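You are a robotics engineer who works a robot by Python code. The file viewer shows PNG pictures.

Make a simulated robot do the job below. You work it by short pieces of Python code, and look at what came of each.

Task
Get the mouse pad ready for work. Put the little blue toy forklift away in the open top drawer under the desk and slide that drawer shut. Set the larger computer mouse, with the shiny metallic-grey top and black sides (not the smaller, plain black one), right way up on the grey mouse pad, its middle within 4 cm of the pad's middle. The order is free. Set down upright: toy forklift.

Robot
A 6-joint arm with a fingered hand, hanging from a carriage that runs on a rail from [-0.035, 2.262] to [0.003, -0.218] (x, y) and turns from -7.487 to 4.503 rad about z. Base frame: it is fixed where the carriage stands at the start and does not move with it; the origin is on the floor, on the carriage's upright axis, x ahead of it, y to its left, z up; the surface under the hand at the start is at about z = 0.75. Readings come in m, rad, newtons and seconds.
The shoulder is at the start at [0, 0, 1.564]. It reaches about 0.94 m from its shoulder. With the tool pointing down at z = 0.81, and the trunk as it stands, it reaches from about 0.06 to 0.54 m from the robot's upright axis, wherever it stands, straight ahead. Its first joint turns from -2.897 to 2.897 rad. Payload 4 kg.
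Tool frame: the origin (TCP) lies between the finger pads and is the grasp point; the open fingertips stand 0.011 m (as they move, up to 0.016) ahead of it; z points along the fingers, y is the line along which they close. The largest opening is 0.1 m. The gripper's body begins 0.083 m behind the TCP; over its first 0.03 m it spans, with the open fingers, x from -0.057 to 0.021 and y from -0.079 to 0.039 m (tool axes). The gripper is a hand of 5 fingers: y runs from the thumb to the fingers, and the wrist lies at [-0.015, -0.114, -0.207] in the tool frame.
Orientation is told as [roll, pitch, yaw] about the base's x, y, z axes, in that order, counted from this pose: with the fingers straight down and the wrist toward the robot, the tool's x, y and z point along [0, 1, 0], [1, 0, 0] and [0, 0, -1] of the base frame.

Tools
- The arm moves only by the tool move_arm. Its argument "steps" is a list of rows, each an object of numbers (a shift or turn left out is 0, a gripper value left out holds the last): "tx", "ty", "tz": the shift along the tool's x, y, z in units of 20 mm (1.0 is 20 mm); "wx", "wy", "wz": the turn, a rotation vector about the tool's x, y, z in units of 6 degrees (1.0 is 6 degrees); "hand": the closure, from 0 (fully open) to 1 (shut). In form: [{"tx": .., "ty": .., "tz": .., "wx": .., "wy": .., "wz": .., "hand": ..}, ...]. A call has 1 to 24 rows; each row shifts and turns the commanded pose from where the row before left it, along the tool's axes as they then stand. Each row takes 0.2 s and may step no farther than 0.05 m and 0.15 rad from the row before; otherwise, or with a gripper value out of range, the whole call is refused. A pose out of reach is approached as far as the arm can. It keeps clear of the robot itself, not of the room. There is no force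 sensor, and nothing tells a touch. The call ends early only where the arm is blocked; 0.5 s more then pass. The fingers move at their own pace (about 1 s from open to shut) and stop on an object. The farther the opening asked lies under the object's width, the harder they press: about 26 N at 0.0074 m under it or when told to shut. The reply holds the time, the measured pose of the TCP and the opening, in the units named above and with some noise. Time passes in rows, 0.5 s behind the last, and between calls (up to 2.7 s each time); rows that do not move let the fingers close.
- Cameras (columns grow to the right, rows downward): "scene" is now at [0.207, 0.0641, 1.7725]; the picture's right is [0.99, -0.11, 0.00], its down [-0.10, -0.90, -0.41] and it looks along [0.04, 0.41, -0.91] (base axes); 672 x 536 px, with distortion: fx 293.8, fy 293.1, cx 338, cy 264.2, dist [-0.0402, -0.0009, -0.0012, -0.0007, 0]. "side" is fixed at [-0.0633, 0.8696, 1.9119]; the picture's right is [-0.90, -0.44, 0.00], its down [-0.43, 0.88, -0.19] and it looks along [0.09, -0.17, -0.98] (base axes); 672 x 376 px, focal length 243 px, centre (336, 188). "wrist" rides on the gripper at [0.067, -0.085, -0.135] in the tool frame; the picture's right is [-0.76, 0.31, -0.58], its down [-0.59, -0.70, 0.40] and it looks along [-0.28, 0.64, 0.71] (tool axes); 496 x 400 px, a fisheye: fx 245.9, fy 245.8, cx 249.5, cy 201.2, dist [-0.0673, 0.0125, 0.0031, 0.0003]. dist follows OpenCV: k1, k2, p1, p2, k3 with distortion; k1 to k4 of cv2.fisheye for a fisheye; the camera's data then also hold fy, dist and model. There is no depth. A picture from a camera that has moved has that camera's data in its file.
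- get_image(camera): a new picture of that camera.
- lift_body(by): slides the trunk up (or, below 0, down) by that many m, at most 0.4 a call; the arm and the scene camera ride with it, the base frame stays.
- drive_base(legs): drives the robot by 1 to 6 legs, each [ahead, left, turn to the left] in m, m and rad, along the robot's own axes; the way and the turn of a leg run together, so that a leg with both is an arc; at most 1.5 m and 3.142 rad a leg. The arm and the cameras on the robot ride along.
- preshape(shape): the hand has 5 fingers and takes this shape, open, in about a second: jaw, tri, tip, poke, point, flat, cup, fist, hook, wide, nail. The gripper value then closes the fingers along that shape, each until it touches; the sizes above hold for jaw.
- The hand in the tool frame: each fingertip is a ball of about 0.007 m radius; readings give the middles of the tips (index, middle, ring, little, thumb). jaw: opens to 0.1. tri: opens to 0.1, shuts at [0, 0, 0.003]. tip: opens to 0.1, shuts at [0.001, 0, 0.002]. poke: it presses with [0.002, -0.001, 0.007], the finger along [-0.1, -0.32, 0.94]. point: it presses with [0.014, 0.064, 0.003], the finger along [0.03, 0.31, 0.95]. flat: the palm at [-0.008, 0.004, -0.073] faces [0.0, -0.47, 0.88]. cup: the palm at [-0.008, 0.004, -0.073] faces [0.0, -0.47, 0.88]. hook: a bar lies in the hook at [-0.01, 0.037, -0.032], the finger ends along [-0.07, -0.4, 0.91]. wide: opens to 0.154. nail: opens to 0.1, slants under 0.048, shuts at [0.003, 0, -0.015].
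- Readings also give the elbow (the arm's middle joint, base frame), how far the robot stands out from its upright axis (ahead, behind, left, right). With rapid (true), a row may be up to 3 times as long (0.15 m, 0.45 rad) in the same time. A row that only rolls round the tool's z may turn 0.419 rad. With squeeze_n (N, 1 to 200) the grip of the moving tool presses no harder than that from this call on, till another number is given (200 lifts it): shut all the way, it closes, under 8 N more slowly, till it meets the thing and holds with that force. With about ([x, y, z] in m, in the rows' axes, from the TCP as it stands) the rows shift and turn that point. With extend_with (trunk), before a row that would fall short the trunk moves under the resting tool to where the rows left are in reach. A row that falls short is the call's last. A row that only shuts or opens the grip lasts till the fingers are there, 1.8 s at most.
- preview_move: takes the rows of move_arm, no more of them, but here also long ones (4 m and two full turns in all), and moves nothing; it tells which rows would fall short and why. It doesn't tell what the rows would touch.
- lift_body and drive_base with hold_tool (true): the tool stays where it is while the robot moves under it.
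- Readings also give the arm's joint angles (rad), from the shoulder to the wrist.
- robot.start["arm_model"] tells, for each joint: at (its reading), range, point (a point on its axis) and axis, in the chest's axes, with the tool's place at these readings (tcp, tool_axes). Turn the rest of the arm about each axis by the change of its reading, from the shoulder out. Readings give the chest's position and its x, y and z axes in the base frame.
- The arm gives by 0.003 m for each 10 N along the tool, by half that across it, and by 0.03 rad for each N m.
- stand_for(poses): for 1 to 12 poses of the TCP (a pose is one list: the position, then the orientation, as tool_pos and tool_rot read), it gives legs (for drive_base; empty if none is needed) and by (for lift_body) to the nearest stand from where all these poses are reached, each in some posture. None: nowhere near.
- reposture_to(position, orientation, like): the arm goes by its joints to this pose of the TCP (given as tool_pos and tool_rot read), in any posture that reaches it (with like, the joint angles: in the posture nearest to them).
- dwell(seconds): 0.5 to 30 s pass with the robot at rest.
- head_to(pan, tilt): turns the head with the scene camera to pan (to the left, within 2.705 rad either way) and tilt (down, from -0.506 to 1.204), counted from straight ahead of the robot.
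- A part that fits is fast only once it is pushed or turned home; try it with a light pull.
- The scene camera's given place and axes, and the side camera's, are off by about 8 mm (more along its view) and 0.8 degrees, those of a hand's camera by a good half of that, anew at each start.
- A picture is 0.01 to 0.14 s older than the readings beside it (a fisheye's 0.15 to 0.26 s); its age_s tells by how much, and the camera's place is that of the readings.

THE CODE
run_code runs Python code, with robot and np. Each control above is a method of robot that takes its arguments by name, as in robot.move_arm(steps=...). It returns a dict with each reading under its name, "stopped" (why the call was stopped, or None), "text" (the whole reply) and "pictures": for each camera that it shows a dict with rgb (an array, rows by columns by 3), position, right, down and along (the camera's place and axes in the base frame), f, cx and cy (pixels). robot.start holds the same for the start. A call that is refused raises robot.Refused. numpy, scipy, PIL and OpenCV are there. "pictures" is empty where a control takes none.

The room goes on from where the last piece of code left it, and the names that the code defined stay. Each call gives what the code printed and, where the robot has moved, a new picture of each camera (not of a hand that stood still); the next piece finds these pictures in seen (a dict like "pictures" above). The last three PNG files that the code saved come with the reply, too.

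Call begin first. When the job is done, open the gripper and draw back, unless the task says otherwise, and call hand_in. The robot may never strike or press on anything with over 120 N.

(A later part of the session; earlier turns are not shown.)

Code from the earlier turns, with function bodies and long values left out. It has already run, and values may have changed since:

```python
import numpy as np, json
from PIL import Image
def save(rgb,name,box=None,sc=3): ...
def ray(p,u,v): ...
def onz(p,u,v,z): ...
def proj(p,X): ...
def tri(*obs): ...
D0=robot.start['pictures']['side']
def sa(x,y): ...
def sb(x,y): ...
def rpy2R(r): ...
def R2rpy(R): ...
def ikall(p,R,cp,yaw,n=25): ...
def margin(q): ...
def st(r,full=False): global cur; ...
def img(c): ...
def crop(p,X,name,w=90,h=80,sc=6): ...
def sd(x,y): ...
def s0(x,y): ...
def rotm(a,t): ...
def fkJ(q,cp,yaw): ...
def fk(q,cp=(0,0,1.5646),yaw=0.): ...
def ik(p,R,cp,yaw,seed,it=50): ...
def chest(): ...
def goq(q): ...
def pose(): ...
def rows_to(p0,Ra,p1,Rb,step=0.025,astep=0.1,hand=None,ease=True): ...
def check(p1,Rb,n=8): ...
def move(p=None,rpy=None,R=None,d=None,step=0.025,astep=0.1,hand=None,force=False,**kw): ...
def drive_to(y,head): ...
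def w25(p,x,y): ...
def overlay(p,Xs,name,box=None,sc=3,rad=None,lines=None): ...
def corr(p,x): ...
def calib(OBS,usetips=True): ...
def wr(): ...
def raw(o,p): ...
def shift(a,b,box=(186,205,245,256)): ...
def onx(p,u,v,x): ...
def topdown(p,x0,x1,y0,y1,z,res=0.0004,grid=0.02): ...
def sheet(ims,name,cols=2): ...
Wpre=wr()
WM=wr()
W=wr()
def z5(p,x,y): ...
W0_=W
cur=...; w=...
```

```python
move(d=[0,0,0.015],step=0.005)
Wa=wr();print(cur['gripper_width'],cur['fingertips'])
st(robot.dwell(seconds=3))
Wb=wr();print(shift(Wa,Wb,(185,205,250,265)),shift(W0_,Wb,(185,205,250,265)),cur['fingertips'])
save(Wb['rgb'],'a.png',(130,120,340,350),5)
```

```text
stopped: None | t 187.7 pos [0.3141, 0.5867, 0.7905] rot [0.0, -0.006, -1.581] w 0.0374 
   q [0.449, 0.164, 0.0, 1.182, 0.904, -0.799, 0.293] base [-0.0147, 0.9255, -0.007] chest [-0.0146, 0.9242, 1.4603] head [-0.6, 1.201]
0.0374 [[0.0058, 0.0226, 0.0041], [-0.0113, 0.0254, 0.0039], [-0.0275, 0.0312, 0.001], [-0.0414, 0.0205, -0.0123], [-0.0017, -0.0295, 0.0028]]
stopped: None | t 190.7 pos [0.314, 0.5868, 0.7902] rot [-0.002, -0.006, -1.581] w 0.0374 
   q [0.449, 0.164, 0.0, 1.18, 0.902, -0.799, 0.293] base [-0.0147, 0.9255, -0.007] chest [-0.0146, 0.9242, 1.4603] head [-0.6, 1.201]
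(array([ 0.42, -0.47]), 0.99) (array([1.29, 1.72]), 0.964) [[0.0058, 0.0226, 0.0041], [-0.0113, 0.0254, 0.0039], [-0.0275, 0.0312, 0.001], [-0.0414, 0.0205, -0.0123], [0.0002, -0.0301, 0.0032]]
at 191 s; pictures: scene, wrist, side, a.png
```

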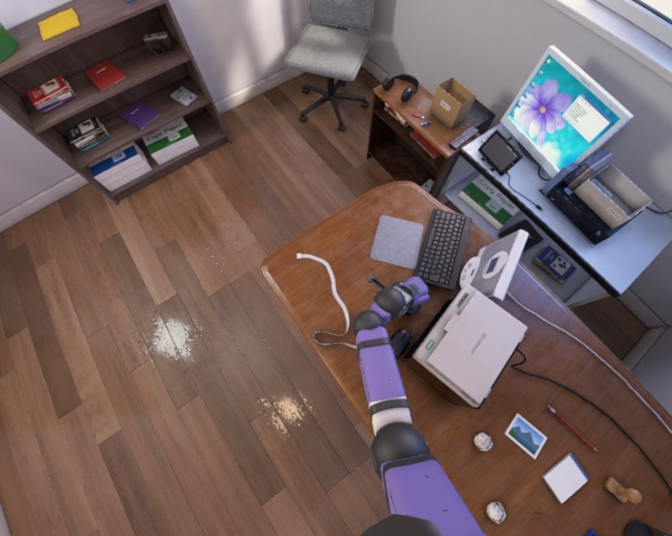

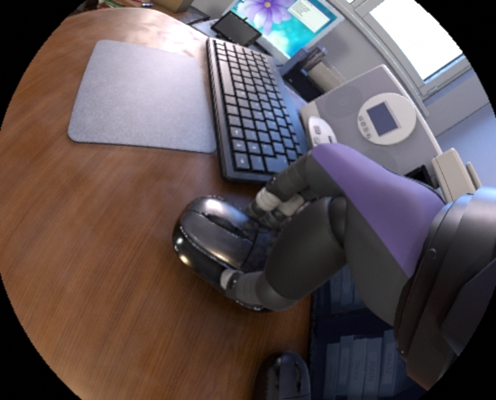

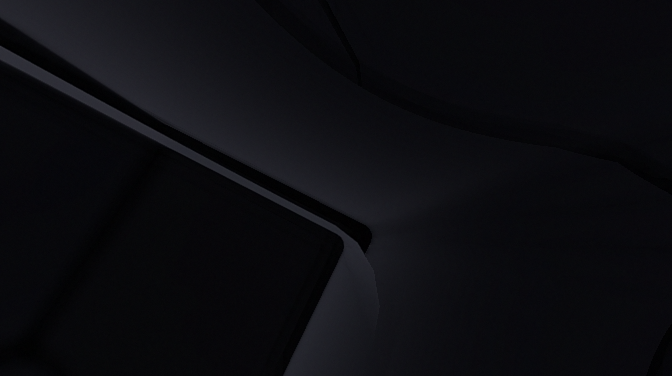

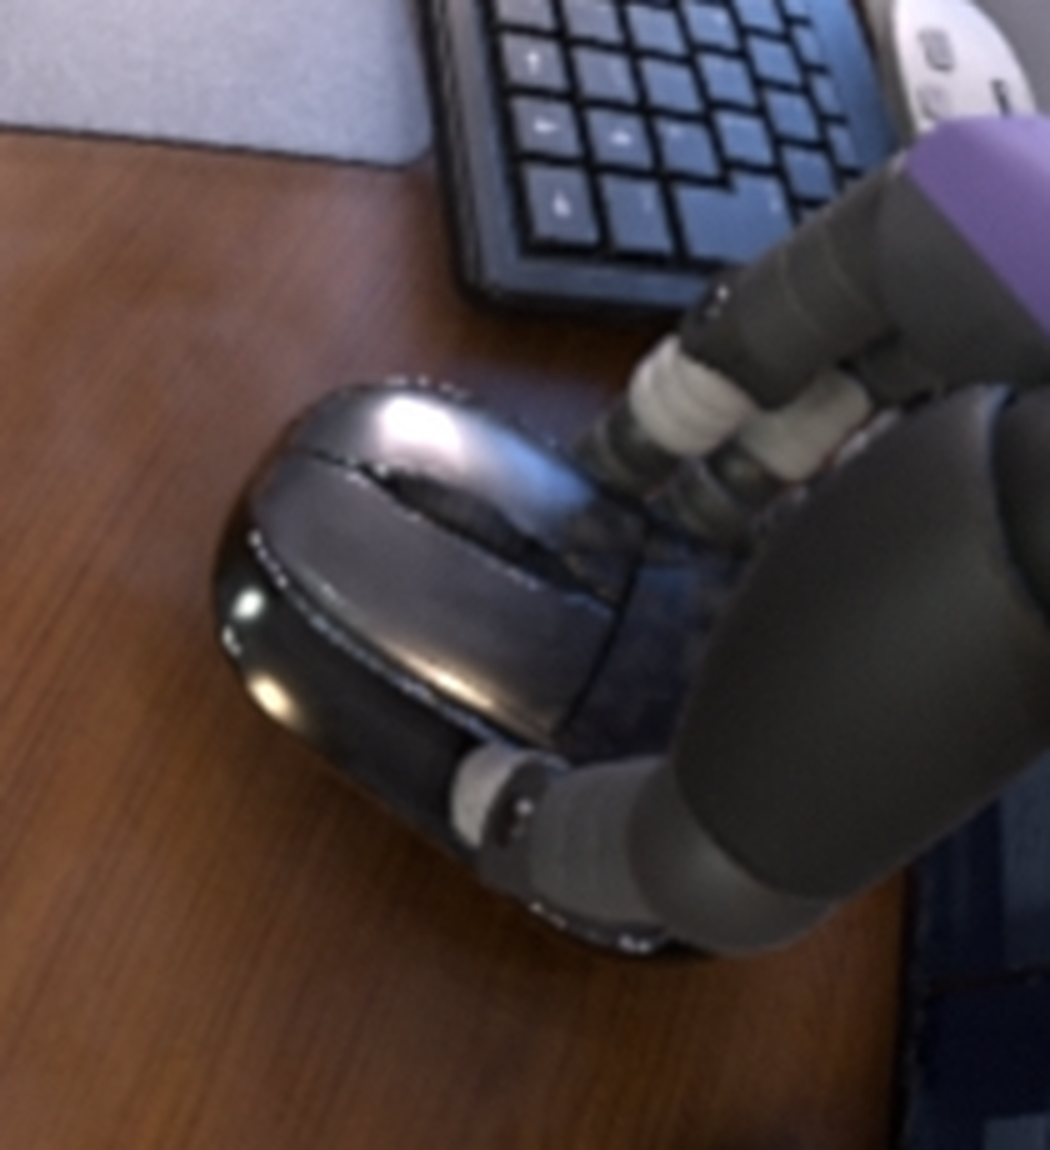

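```python
RM=[0,-0.004,-1.58]
move(p=[0.314,0.59,0.80],rpy=RM,step=0.005)
move(p=[0.44,0.59,0.80],rpy=RM,step=0.01)
print(shift(Wb,wr(),(185,205,250,265)))
cp,yw=chest();dy=0.86-cp[1];dx=-0.0153*dy
st(robot.drive_base(legs=[[float(np.cos(yw)*dx+np.sin(yw)*dy),float(-np.sin(yw)*dx+np.cos(yw)*dy),0.]],hold_tool=True))
st(robot.lift_body(by=-0.09,hold_tool=True))
print(check(np.array([0.484,0.471,0.778]),rpy2R(RM)))
W=wr();print(shift(Wb,W,(185,205,250,265)))
```

```text
stopped: None | t 191.7 pos [0.3133, 0.5881, 0.8] rot [-0.002, -0.006, -1.581] w 0.0374 
   q [0.435, 0.157, 0.0, 1.223, 0.944, -0.822, 0.253] base [-0.0147, 0.9255, -0.007] chest [-0.0147, 0.9243, 1.4603] head [-0.6, 1.201]
stopped: None | t 194.8 pos [0.4394, 0.5886, 0.8006] rot [0.005, 0.001, -1.58] w 0.0374 
   q [0.337, 0.553, 0.0, 0.597, 0.84, -0.707, 0.534] base [-0.0147, 0.9255, -0.007] chest [-0.0146, 0.9242, 1.4603] head [-0.6, 1.201]
(array([1.58, 0.33]), 0.959)
stopped: None | t 196.8 pos [0.4397, 0.5884, 0.8011] rot [0.005, 0.001, -1.58] w 0.0375 
   q [0.194, 0.466, 0.0, 0.747, 0.986, -0.787, 0.515] base [-0.013, 0.8597, -0.008] chest [-0.0139, 0.8605, 1.4607] head [-0.6, 1.201]
stopped: None | t 198.9 pos [0.4409, 0.5895, 0.8027] rot [0.005, 0.001, -1.58] w 0.0375 
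   q [0.169, 0.449, 0.0, 1.096, 1.367, -0.922, 0.047] base [-0.013, 0.8596, -0.008] chest [-0.014, 0.8592, 1.3709] head [-0.6, 1.201]
(np.float64(8.648305458147402e-05), np.float64(0.1636580878681062), array([ 0.4029,  0.7682,  0.    ,  0.4284,  0.8283, -0.7139,  0.4619]))
(array([0.96, 0.11]), 0.911)
at 199 s; pictures: scene, wrist, side
```

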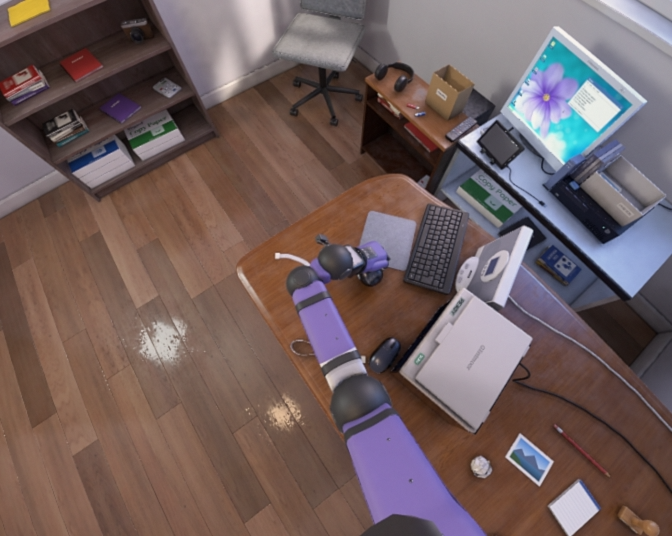

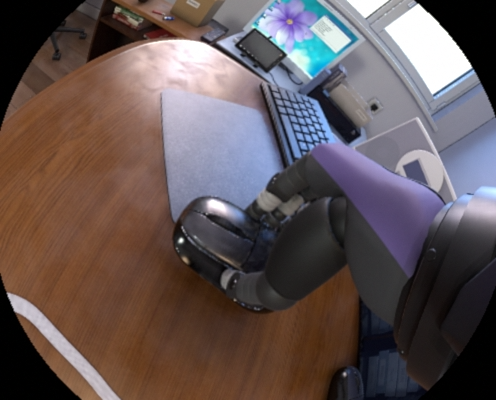

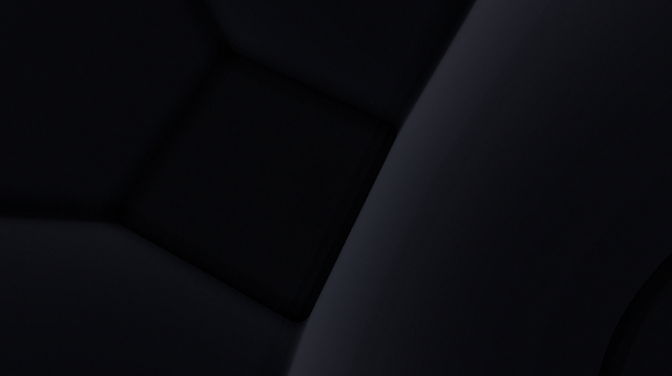

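```python
move(p=[0.484,0.472,0.80],rpy=RM,step=0.01)
move(p=[0.484,0.472,0.788],rpy=RM,step=0.004)
Wc=wr();z0=cur['tool_pos'][2]
for k in range(5):
    r=robot.move_arm(steps=[{'tz':0.1},{}]);cur=r
    w=wr();print(r['tool_pos'],round(z0-0.002*(k+1),4),r['gripper_width'],[r['fingertips'][i] for i in (0,1,4)],shift(Wc,w,(185,205,250,265)))
    if r['tool_pos'][2]-(z0-0.002*(k+1))>0.003: break
save(w['rgb'],'a.png',(100,100,360,380),4)
```

```text
stopped: None | t 202.0 pos [0.4822, 0.4727, 0.7991] rot [0.005, 0.001, -1.58] w 0.0369 
   q [0.396, 0.71, 0.0, 0.618, 0.923, -0.805, 0.332] base [-0.013, 0.8596, -0.008] chest [-0.0141, 0.8593, 1.3709] head [-0.6, 1.201]
stopped: None | t 203.0 pos [0.4848, 0.4729, 0.7868] rot [-0.001, -0.005, -1.581] w 0.0369 
   q [0.394, 0.749, 0.0, 0.497, 0.871, -0.749, 0.41] base [-0.013, 0.8596, -0.008] chest [-0.0141, 0.8592, 1.3709] head [-0.6, 1.201]
[0.4863, 0.4718, 0.7867] 0.7848 0.037 [[0.0058, 0.0226, 0.0041], [-0.0113, 0.0254, 0.0039], [0.0002, -0.0301, 0.0032]] (array([ 0.27, -0.22]), 0.994)
[0.4865, 0.4729, 0.7834] 0.7828 0.037 [[0.0058, 0.0226, 0.0041], [-0.0113, 0.0254, 0.0039], [0.0002, -0.0301, 0.0032]] (array([ 0.23, -0.11]), 0.995)
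[0.4853, 0.472, 0.7836] 0.7808 0.037 [[0.0058, 0.0226, 0.0041], [-0.0113, 0.0254, 0.0039], [0.0002, -0.0301, 0.0032]] (array([0.09, 0.1 ]), 0.991)
[0.4851, 0.4739, 0.7803] 0.7788 0.037 [[0.0058, 0.0226, 0.0041], [-0.0113, 0.0254, 0.0039], [0.0002, -0.0301, 0.0032]] (array([0.85, 0.97]), 0.981)
[0.4851, 0.4717, 0.7792] 0.7768 0.0374 [[0.0058, 0.0226, 0.0041], [-0.0113, 0.0254, 0.0039], [0.0002, -0.0301, 0.0032]] (array([1.61, 2.26]), 0.945)
at 206 s; pictures: scene, wrist, side, a.png
```

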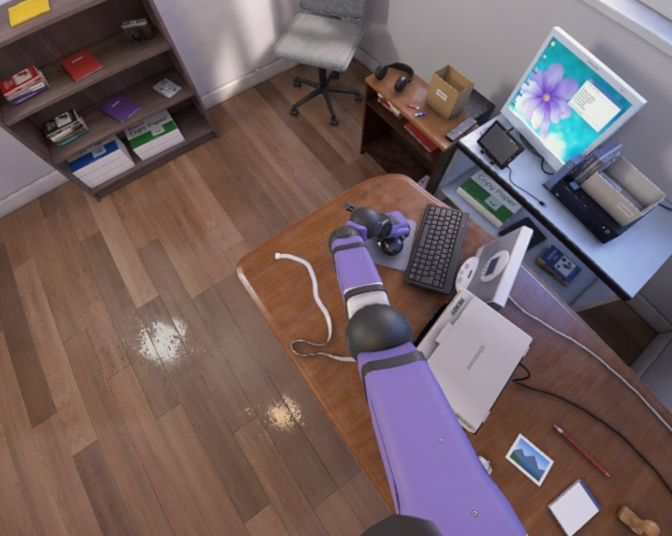

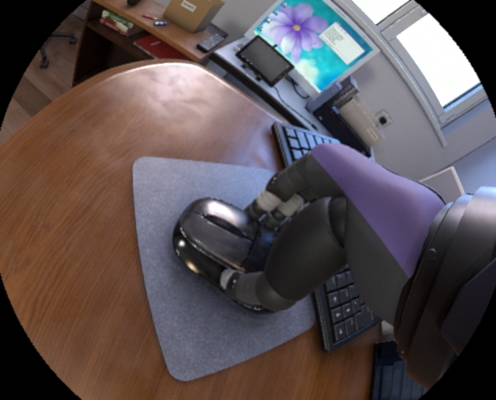

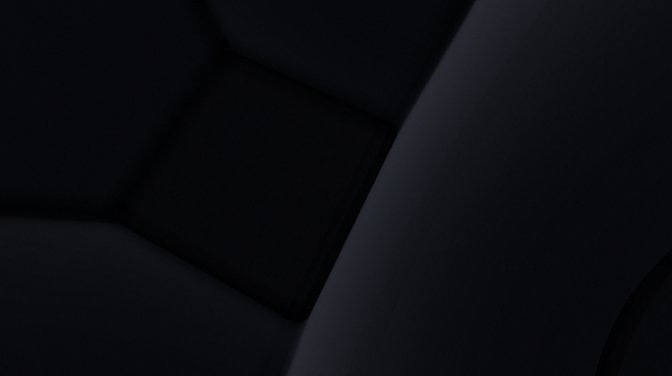

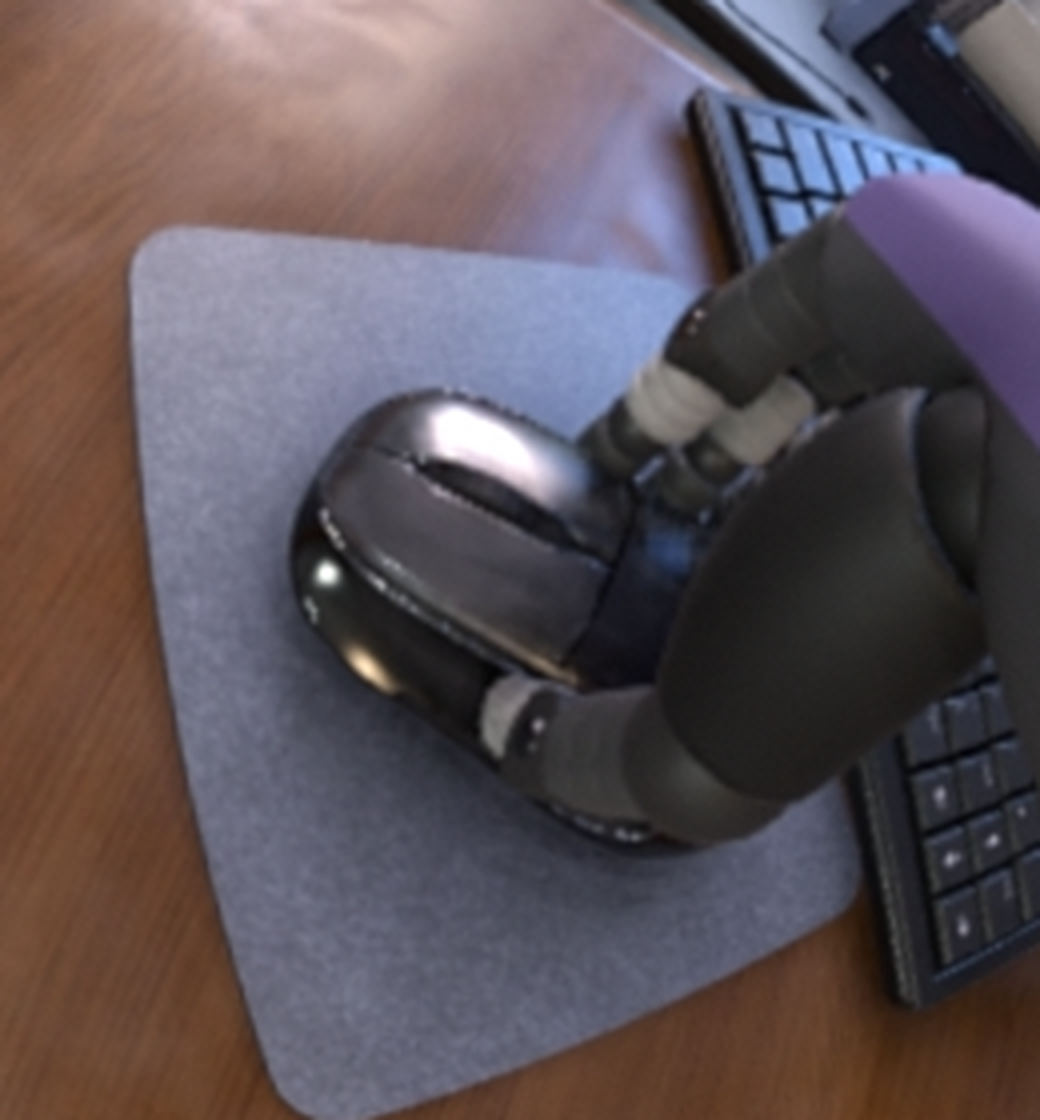

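```python
r=st(robot.move_arm(steps=[{'hand':0.6},{'hand':0.5},{'hand':0.35},{'hand':0.15},{}]));print(r['fingertips'])
move(d=[0,0,0.04],step=0.008)
move(p=[0.46,0.50,0.86],step=0.02)
E1=wr()
st(robot.lift_body(by=0.12))
move(p=[0.42,0.56,0.96],hand=0.0,rpy=[0,0,-1.45])
E2=wr()
sheet([topdown(p,0.34,0.62,0.34,0.61,z,res=0.0005) for p,z in ((E1,0.753),(E2,0.753))],'a.png')
save(E1['rgb'],'b.png',None,2.5)
```

```text
stopped: None | t 208.2 pos [0.4851, 0.4708, 0.7774] rot [-0.001, -0.005, -1.581] w 0.0843 
   q [0.4, 0.768, 0.0, 0.429, 0.834, -0.716, 0.459] base [-0.013, 0.8596, -0.008] chest [-0.014, 0.8592, 1.3709] head [-0.6, 1.201]
[[0.0057, 0.0479, 0.0017], [-0.0108, 0.0493, 0.0043], [-0.0275, 0.0496, 0.0009], [-0.0435, 0.0481, -0.0176], [0.0001, -0.0495, 0.0033]]
stopped: None | t 209.9 pos [0.4843, 0.4709, 0.8173] rot [-0.001, -0.005, -1.581] w 0.0843 
   q [0.387, 0.714, 0.0, 0.67, 0.99, -0.833, 0.257] base [-0.013, 0.8596, -0.008] chest [-0.014, 0.8592, 1.3709] head [-0.6, 1.201]
stopped: None | t 210.9 pos [0.4612, 0.5016, 0.8617] rot [0.0, -0.005, -1.579] w 0.0843 
   q [0.332, 0.613, 0.0, 1.021, 1.321, -0.937, -0.099] base [-0.013, 0.8596, -0.008] chest [-0.014, 0.8592, 1.3709] head [-0.6, 1.201]
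stopped: None | t 212.9 pos [0.4609, 0.5004, 0.9807] rot [-0.001, -0.005, -1.579] w 0.0843 
   q [0.332, 0.614, 0.0, 1.014, 1.318, -0.935, -0.096] base [-0.013, 0.8596, -0.008] chest [-0.0137, 0.8592, 1.4916] head [-0.6, 1.201]
stopped: None | t 214.1 pos [0.4191, 0.5605, 0.9609] rot [-0.005, -0.005, -1.452] w 0.0996 
   q [0.248, 0.391, 0.0, 1.347, 1.428, -0.962, -0.284] base [-0.013, 0.8596, -0.008] chest [-0.0137, 0.8592, 1.4916] head [-0.6, 1.201]
at 214 s; pictures: scene, wrist, side, a.png, b.png
```

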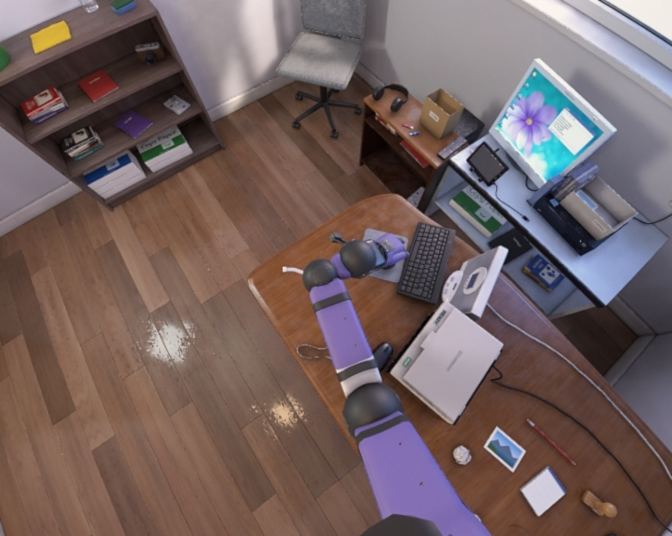

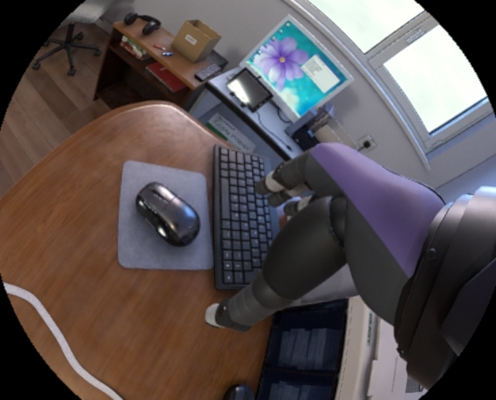

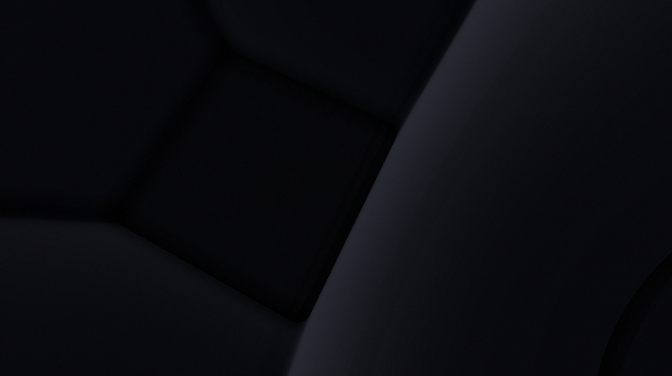

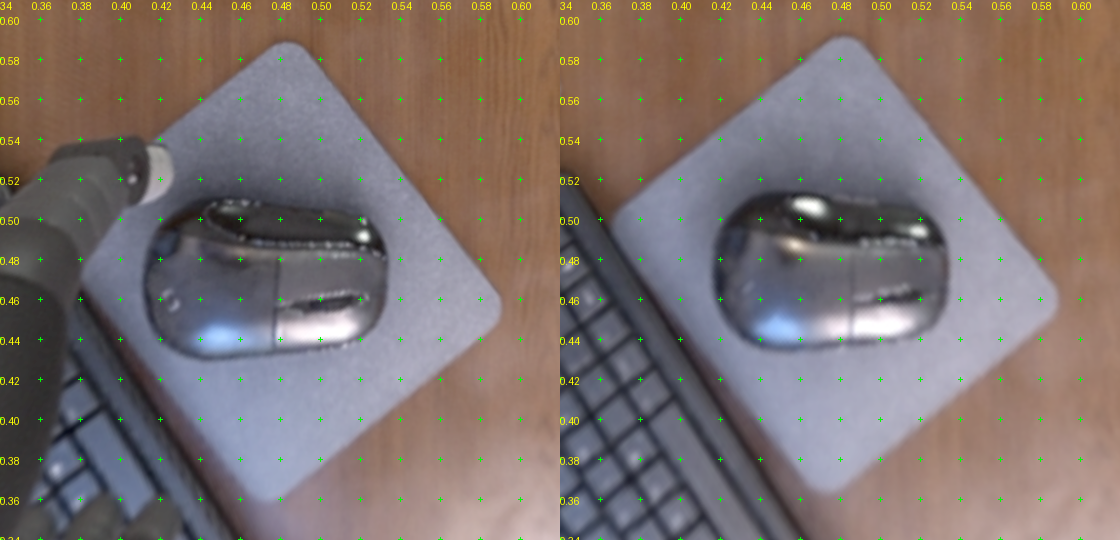

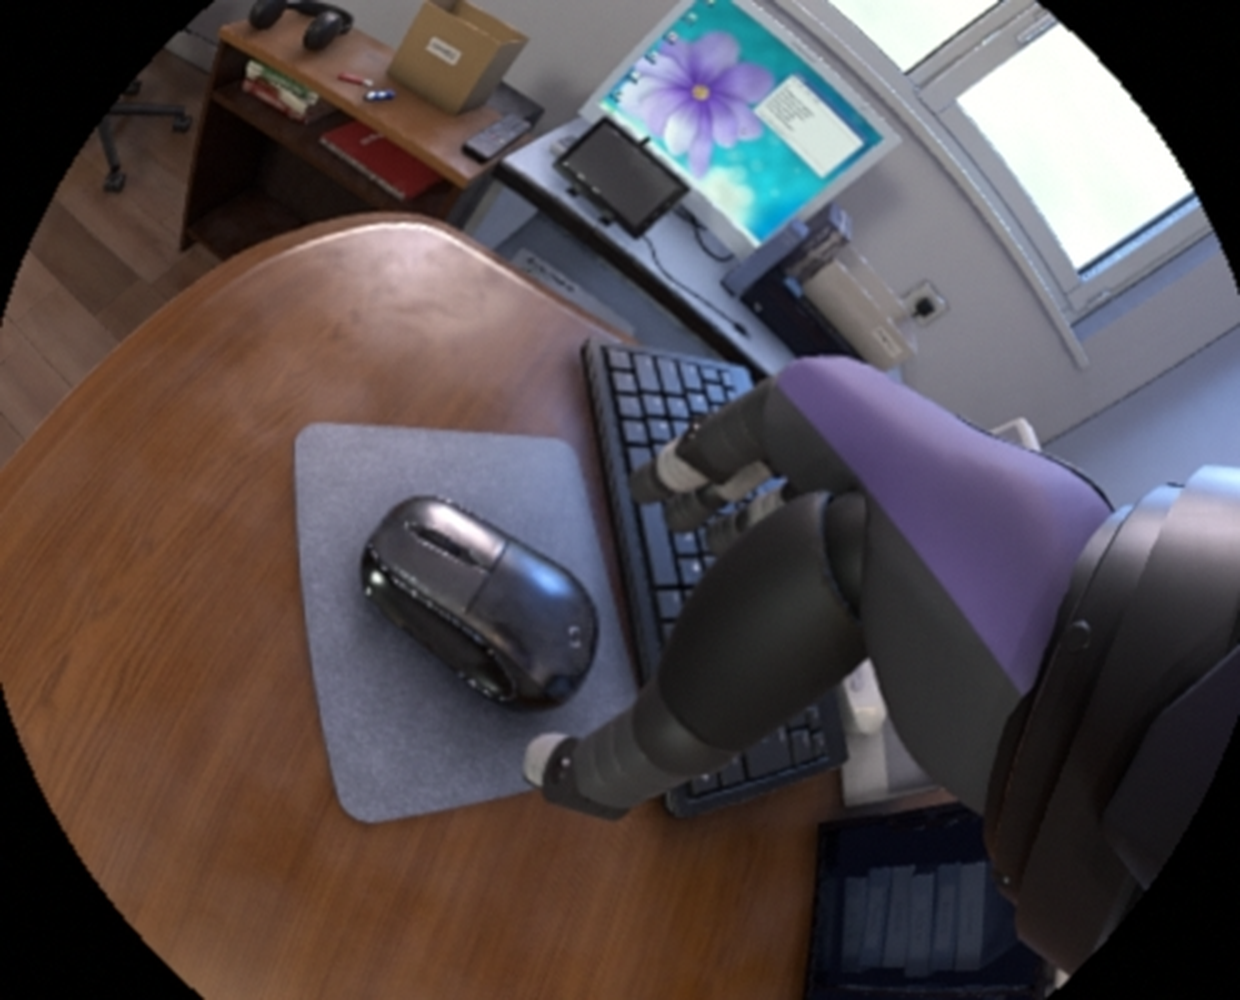

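```python
st(robot.lift_body(by=0.06))
drive_to(1.45,chest()[1])
st(robot.head_to(pan=-2.0,tilt=1.0))
Df=img('side');Sf=img('scene')
a=Image.fromarray(np.asarray(D0['rgb']).astype(np.uint8)).crop((190,50,530,350)).resize((850,750),Image.LANCZOS)
b=Image.fromarray(np.asarray(Df['rgb']).astype(np.uint8)).crop((190,50,530,350)).resize((850,750),Image.LANCZOS)
sheet([a,b],'a.png')
crop(Sf,[-0.4,0.9,0.5],'b.png',70,60,7)
```

```text
stopped: None | t 215.4 pos [0.4195, 0.5601, 1.0218] rot [-0.006, -0.003, -1.452] w 0.0996 
   q [0.25, 0.393, 0.0, 1.347, 1.433, -0.963, -0.291] base [-0.013, 0.8596, -0.008] chest [-0.013, 0.8583, 1.5504] head [-0.6, 1.201]
stopped: None | t 218.8 pos [0.4131, 1.1444, 1.0218] rot [-0.007, -0.006, -1.449] w 0.0996 
   q [0.248, 0.393, 0.0, 1.349, 1.435, -0.963, -0.291] base [-0.02, 1.4412, -0.004] chest [-0.0222, 1.4413, 1.5492] head [-0.6, 1.201]
stopped: None | t 220.7 pos [0.4133, 1.1449, 1.0218] rot [-0.007, -0.006, -1.449] w 0.0996 
   q [0.248, 0.393, 0.0, 1.349, 1.435, -0.963, -0.291] base [-0.02, 1.4416, -0.004] chest [-0.0222, 1.4417, 1.5492] head [-2.0, 1.0]
b.png (329, 230, 469, 350) 7
at 221 s; pictures: scene, wrist, side, a.png, b.png
```

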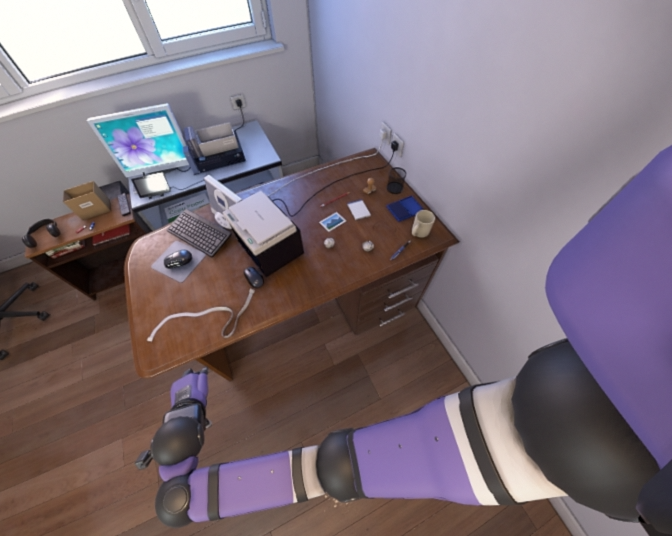

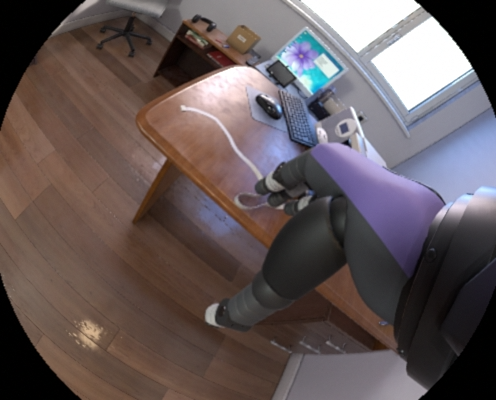

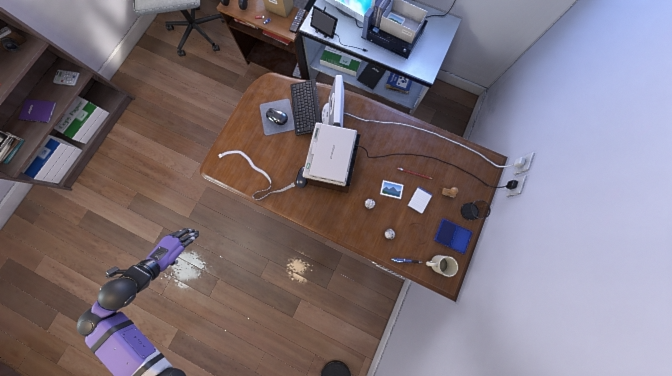

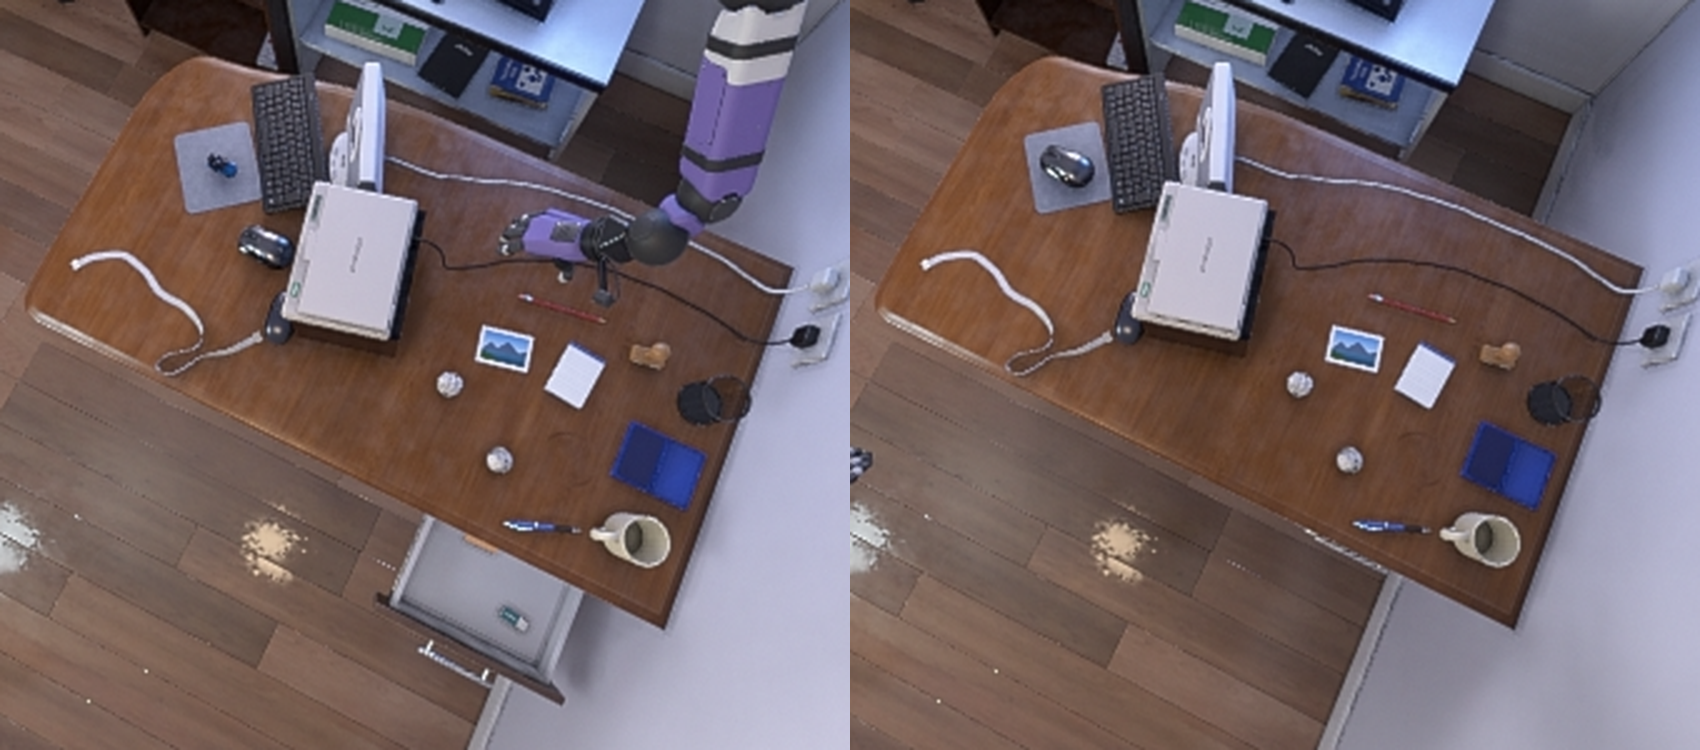

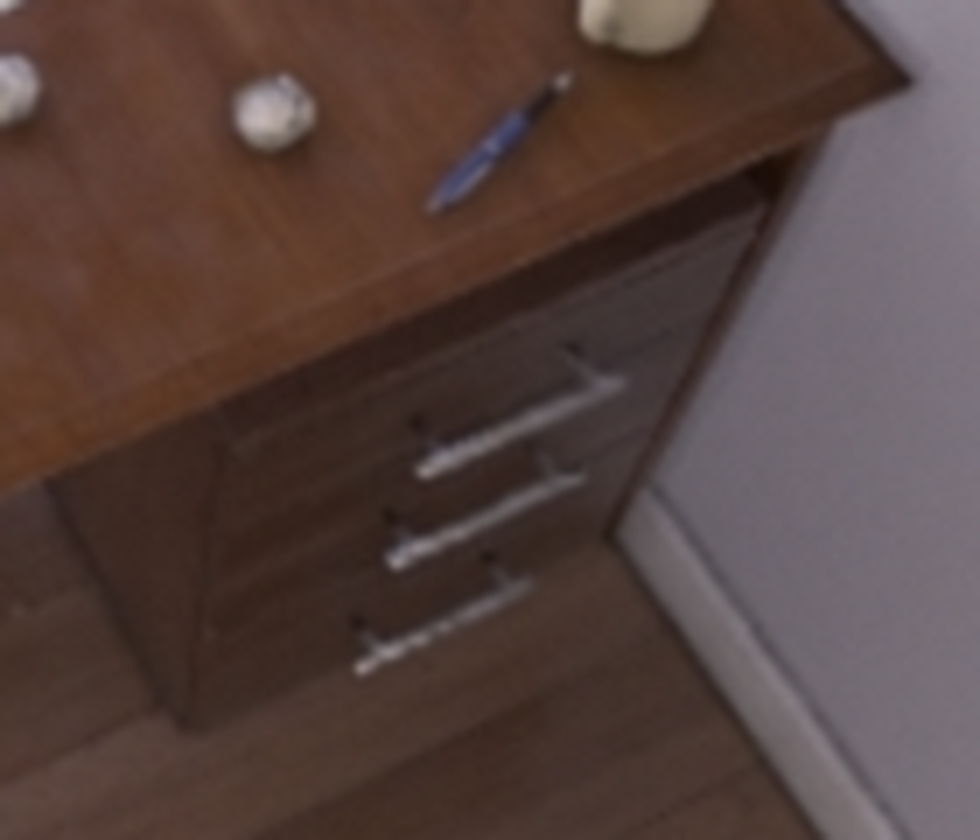

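Request:
hand_in()

```text
Handed in.
```

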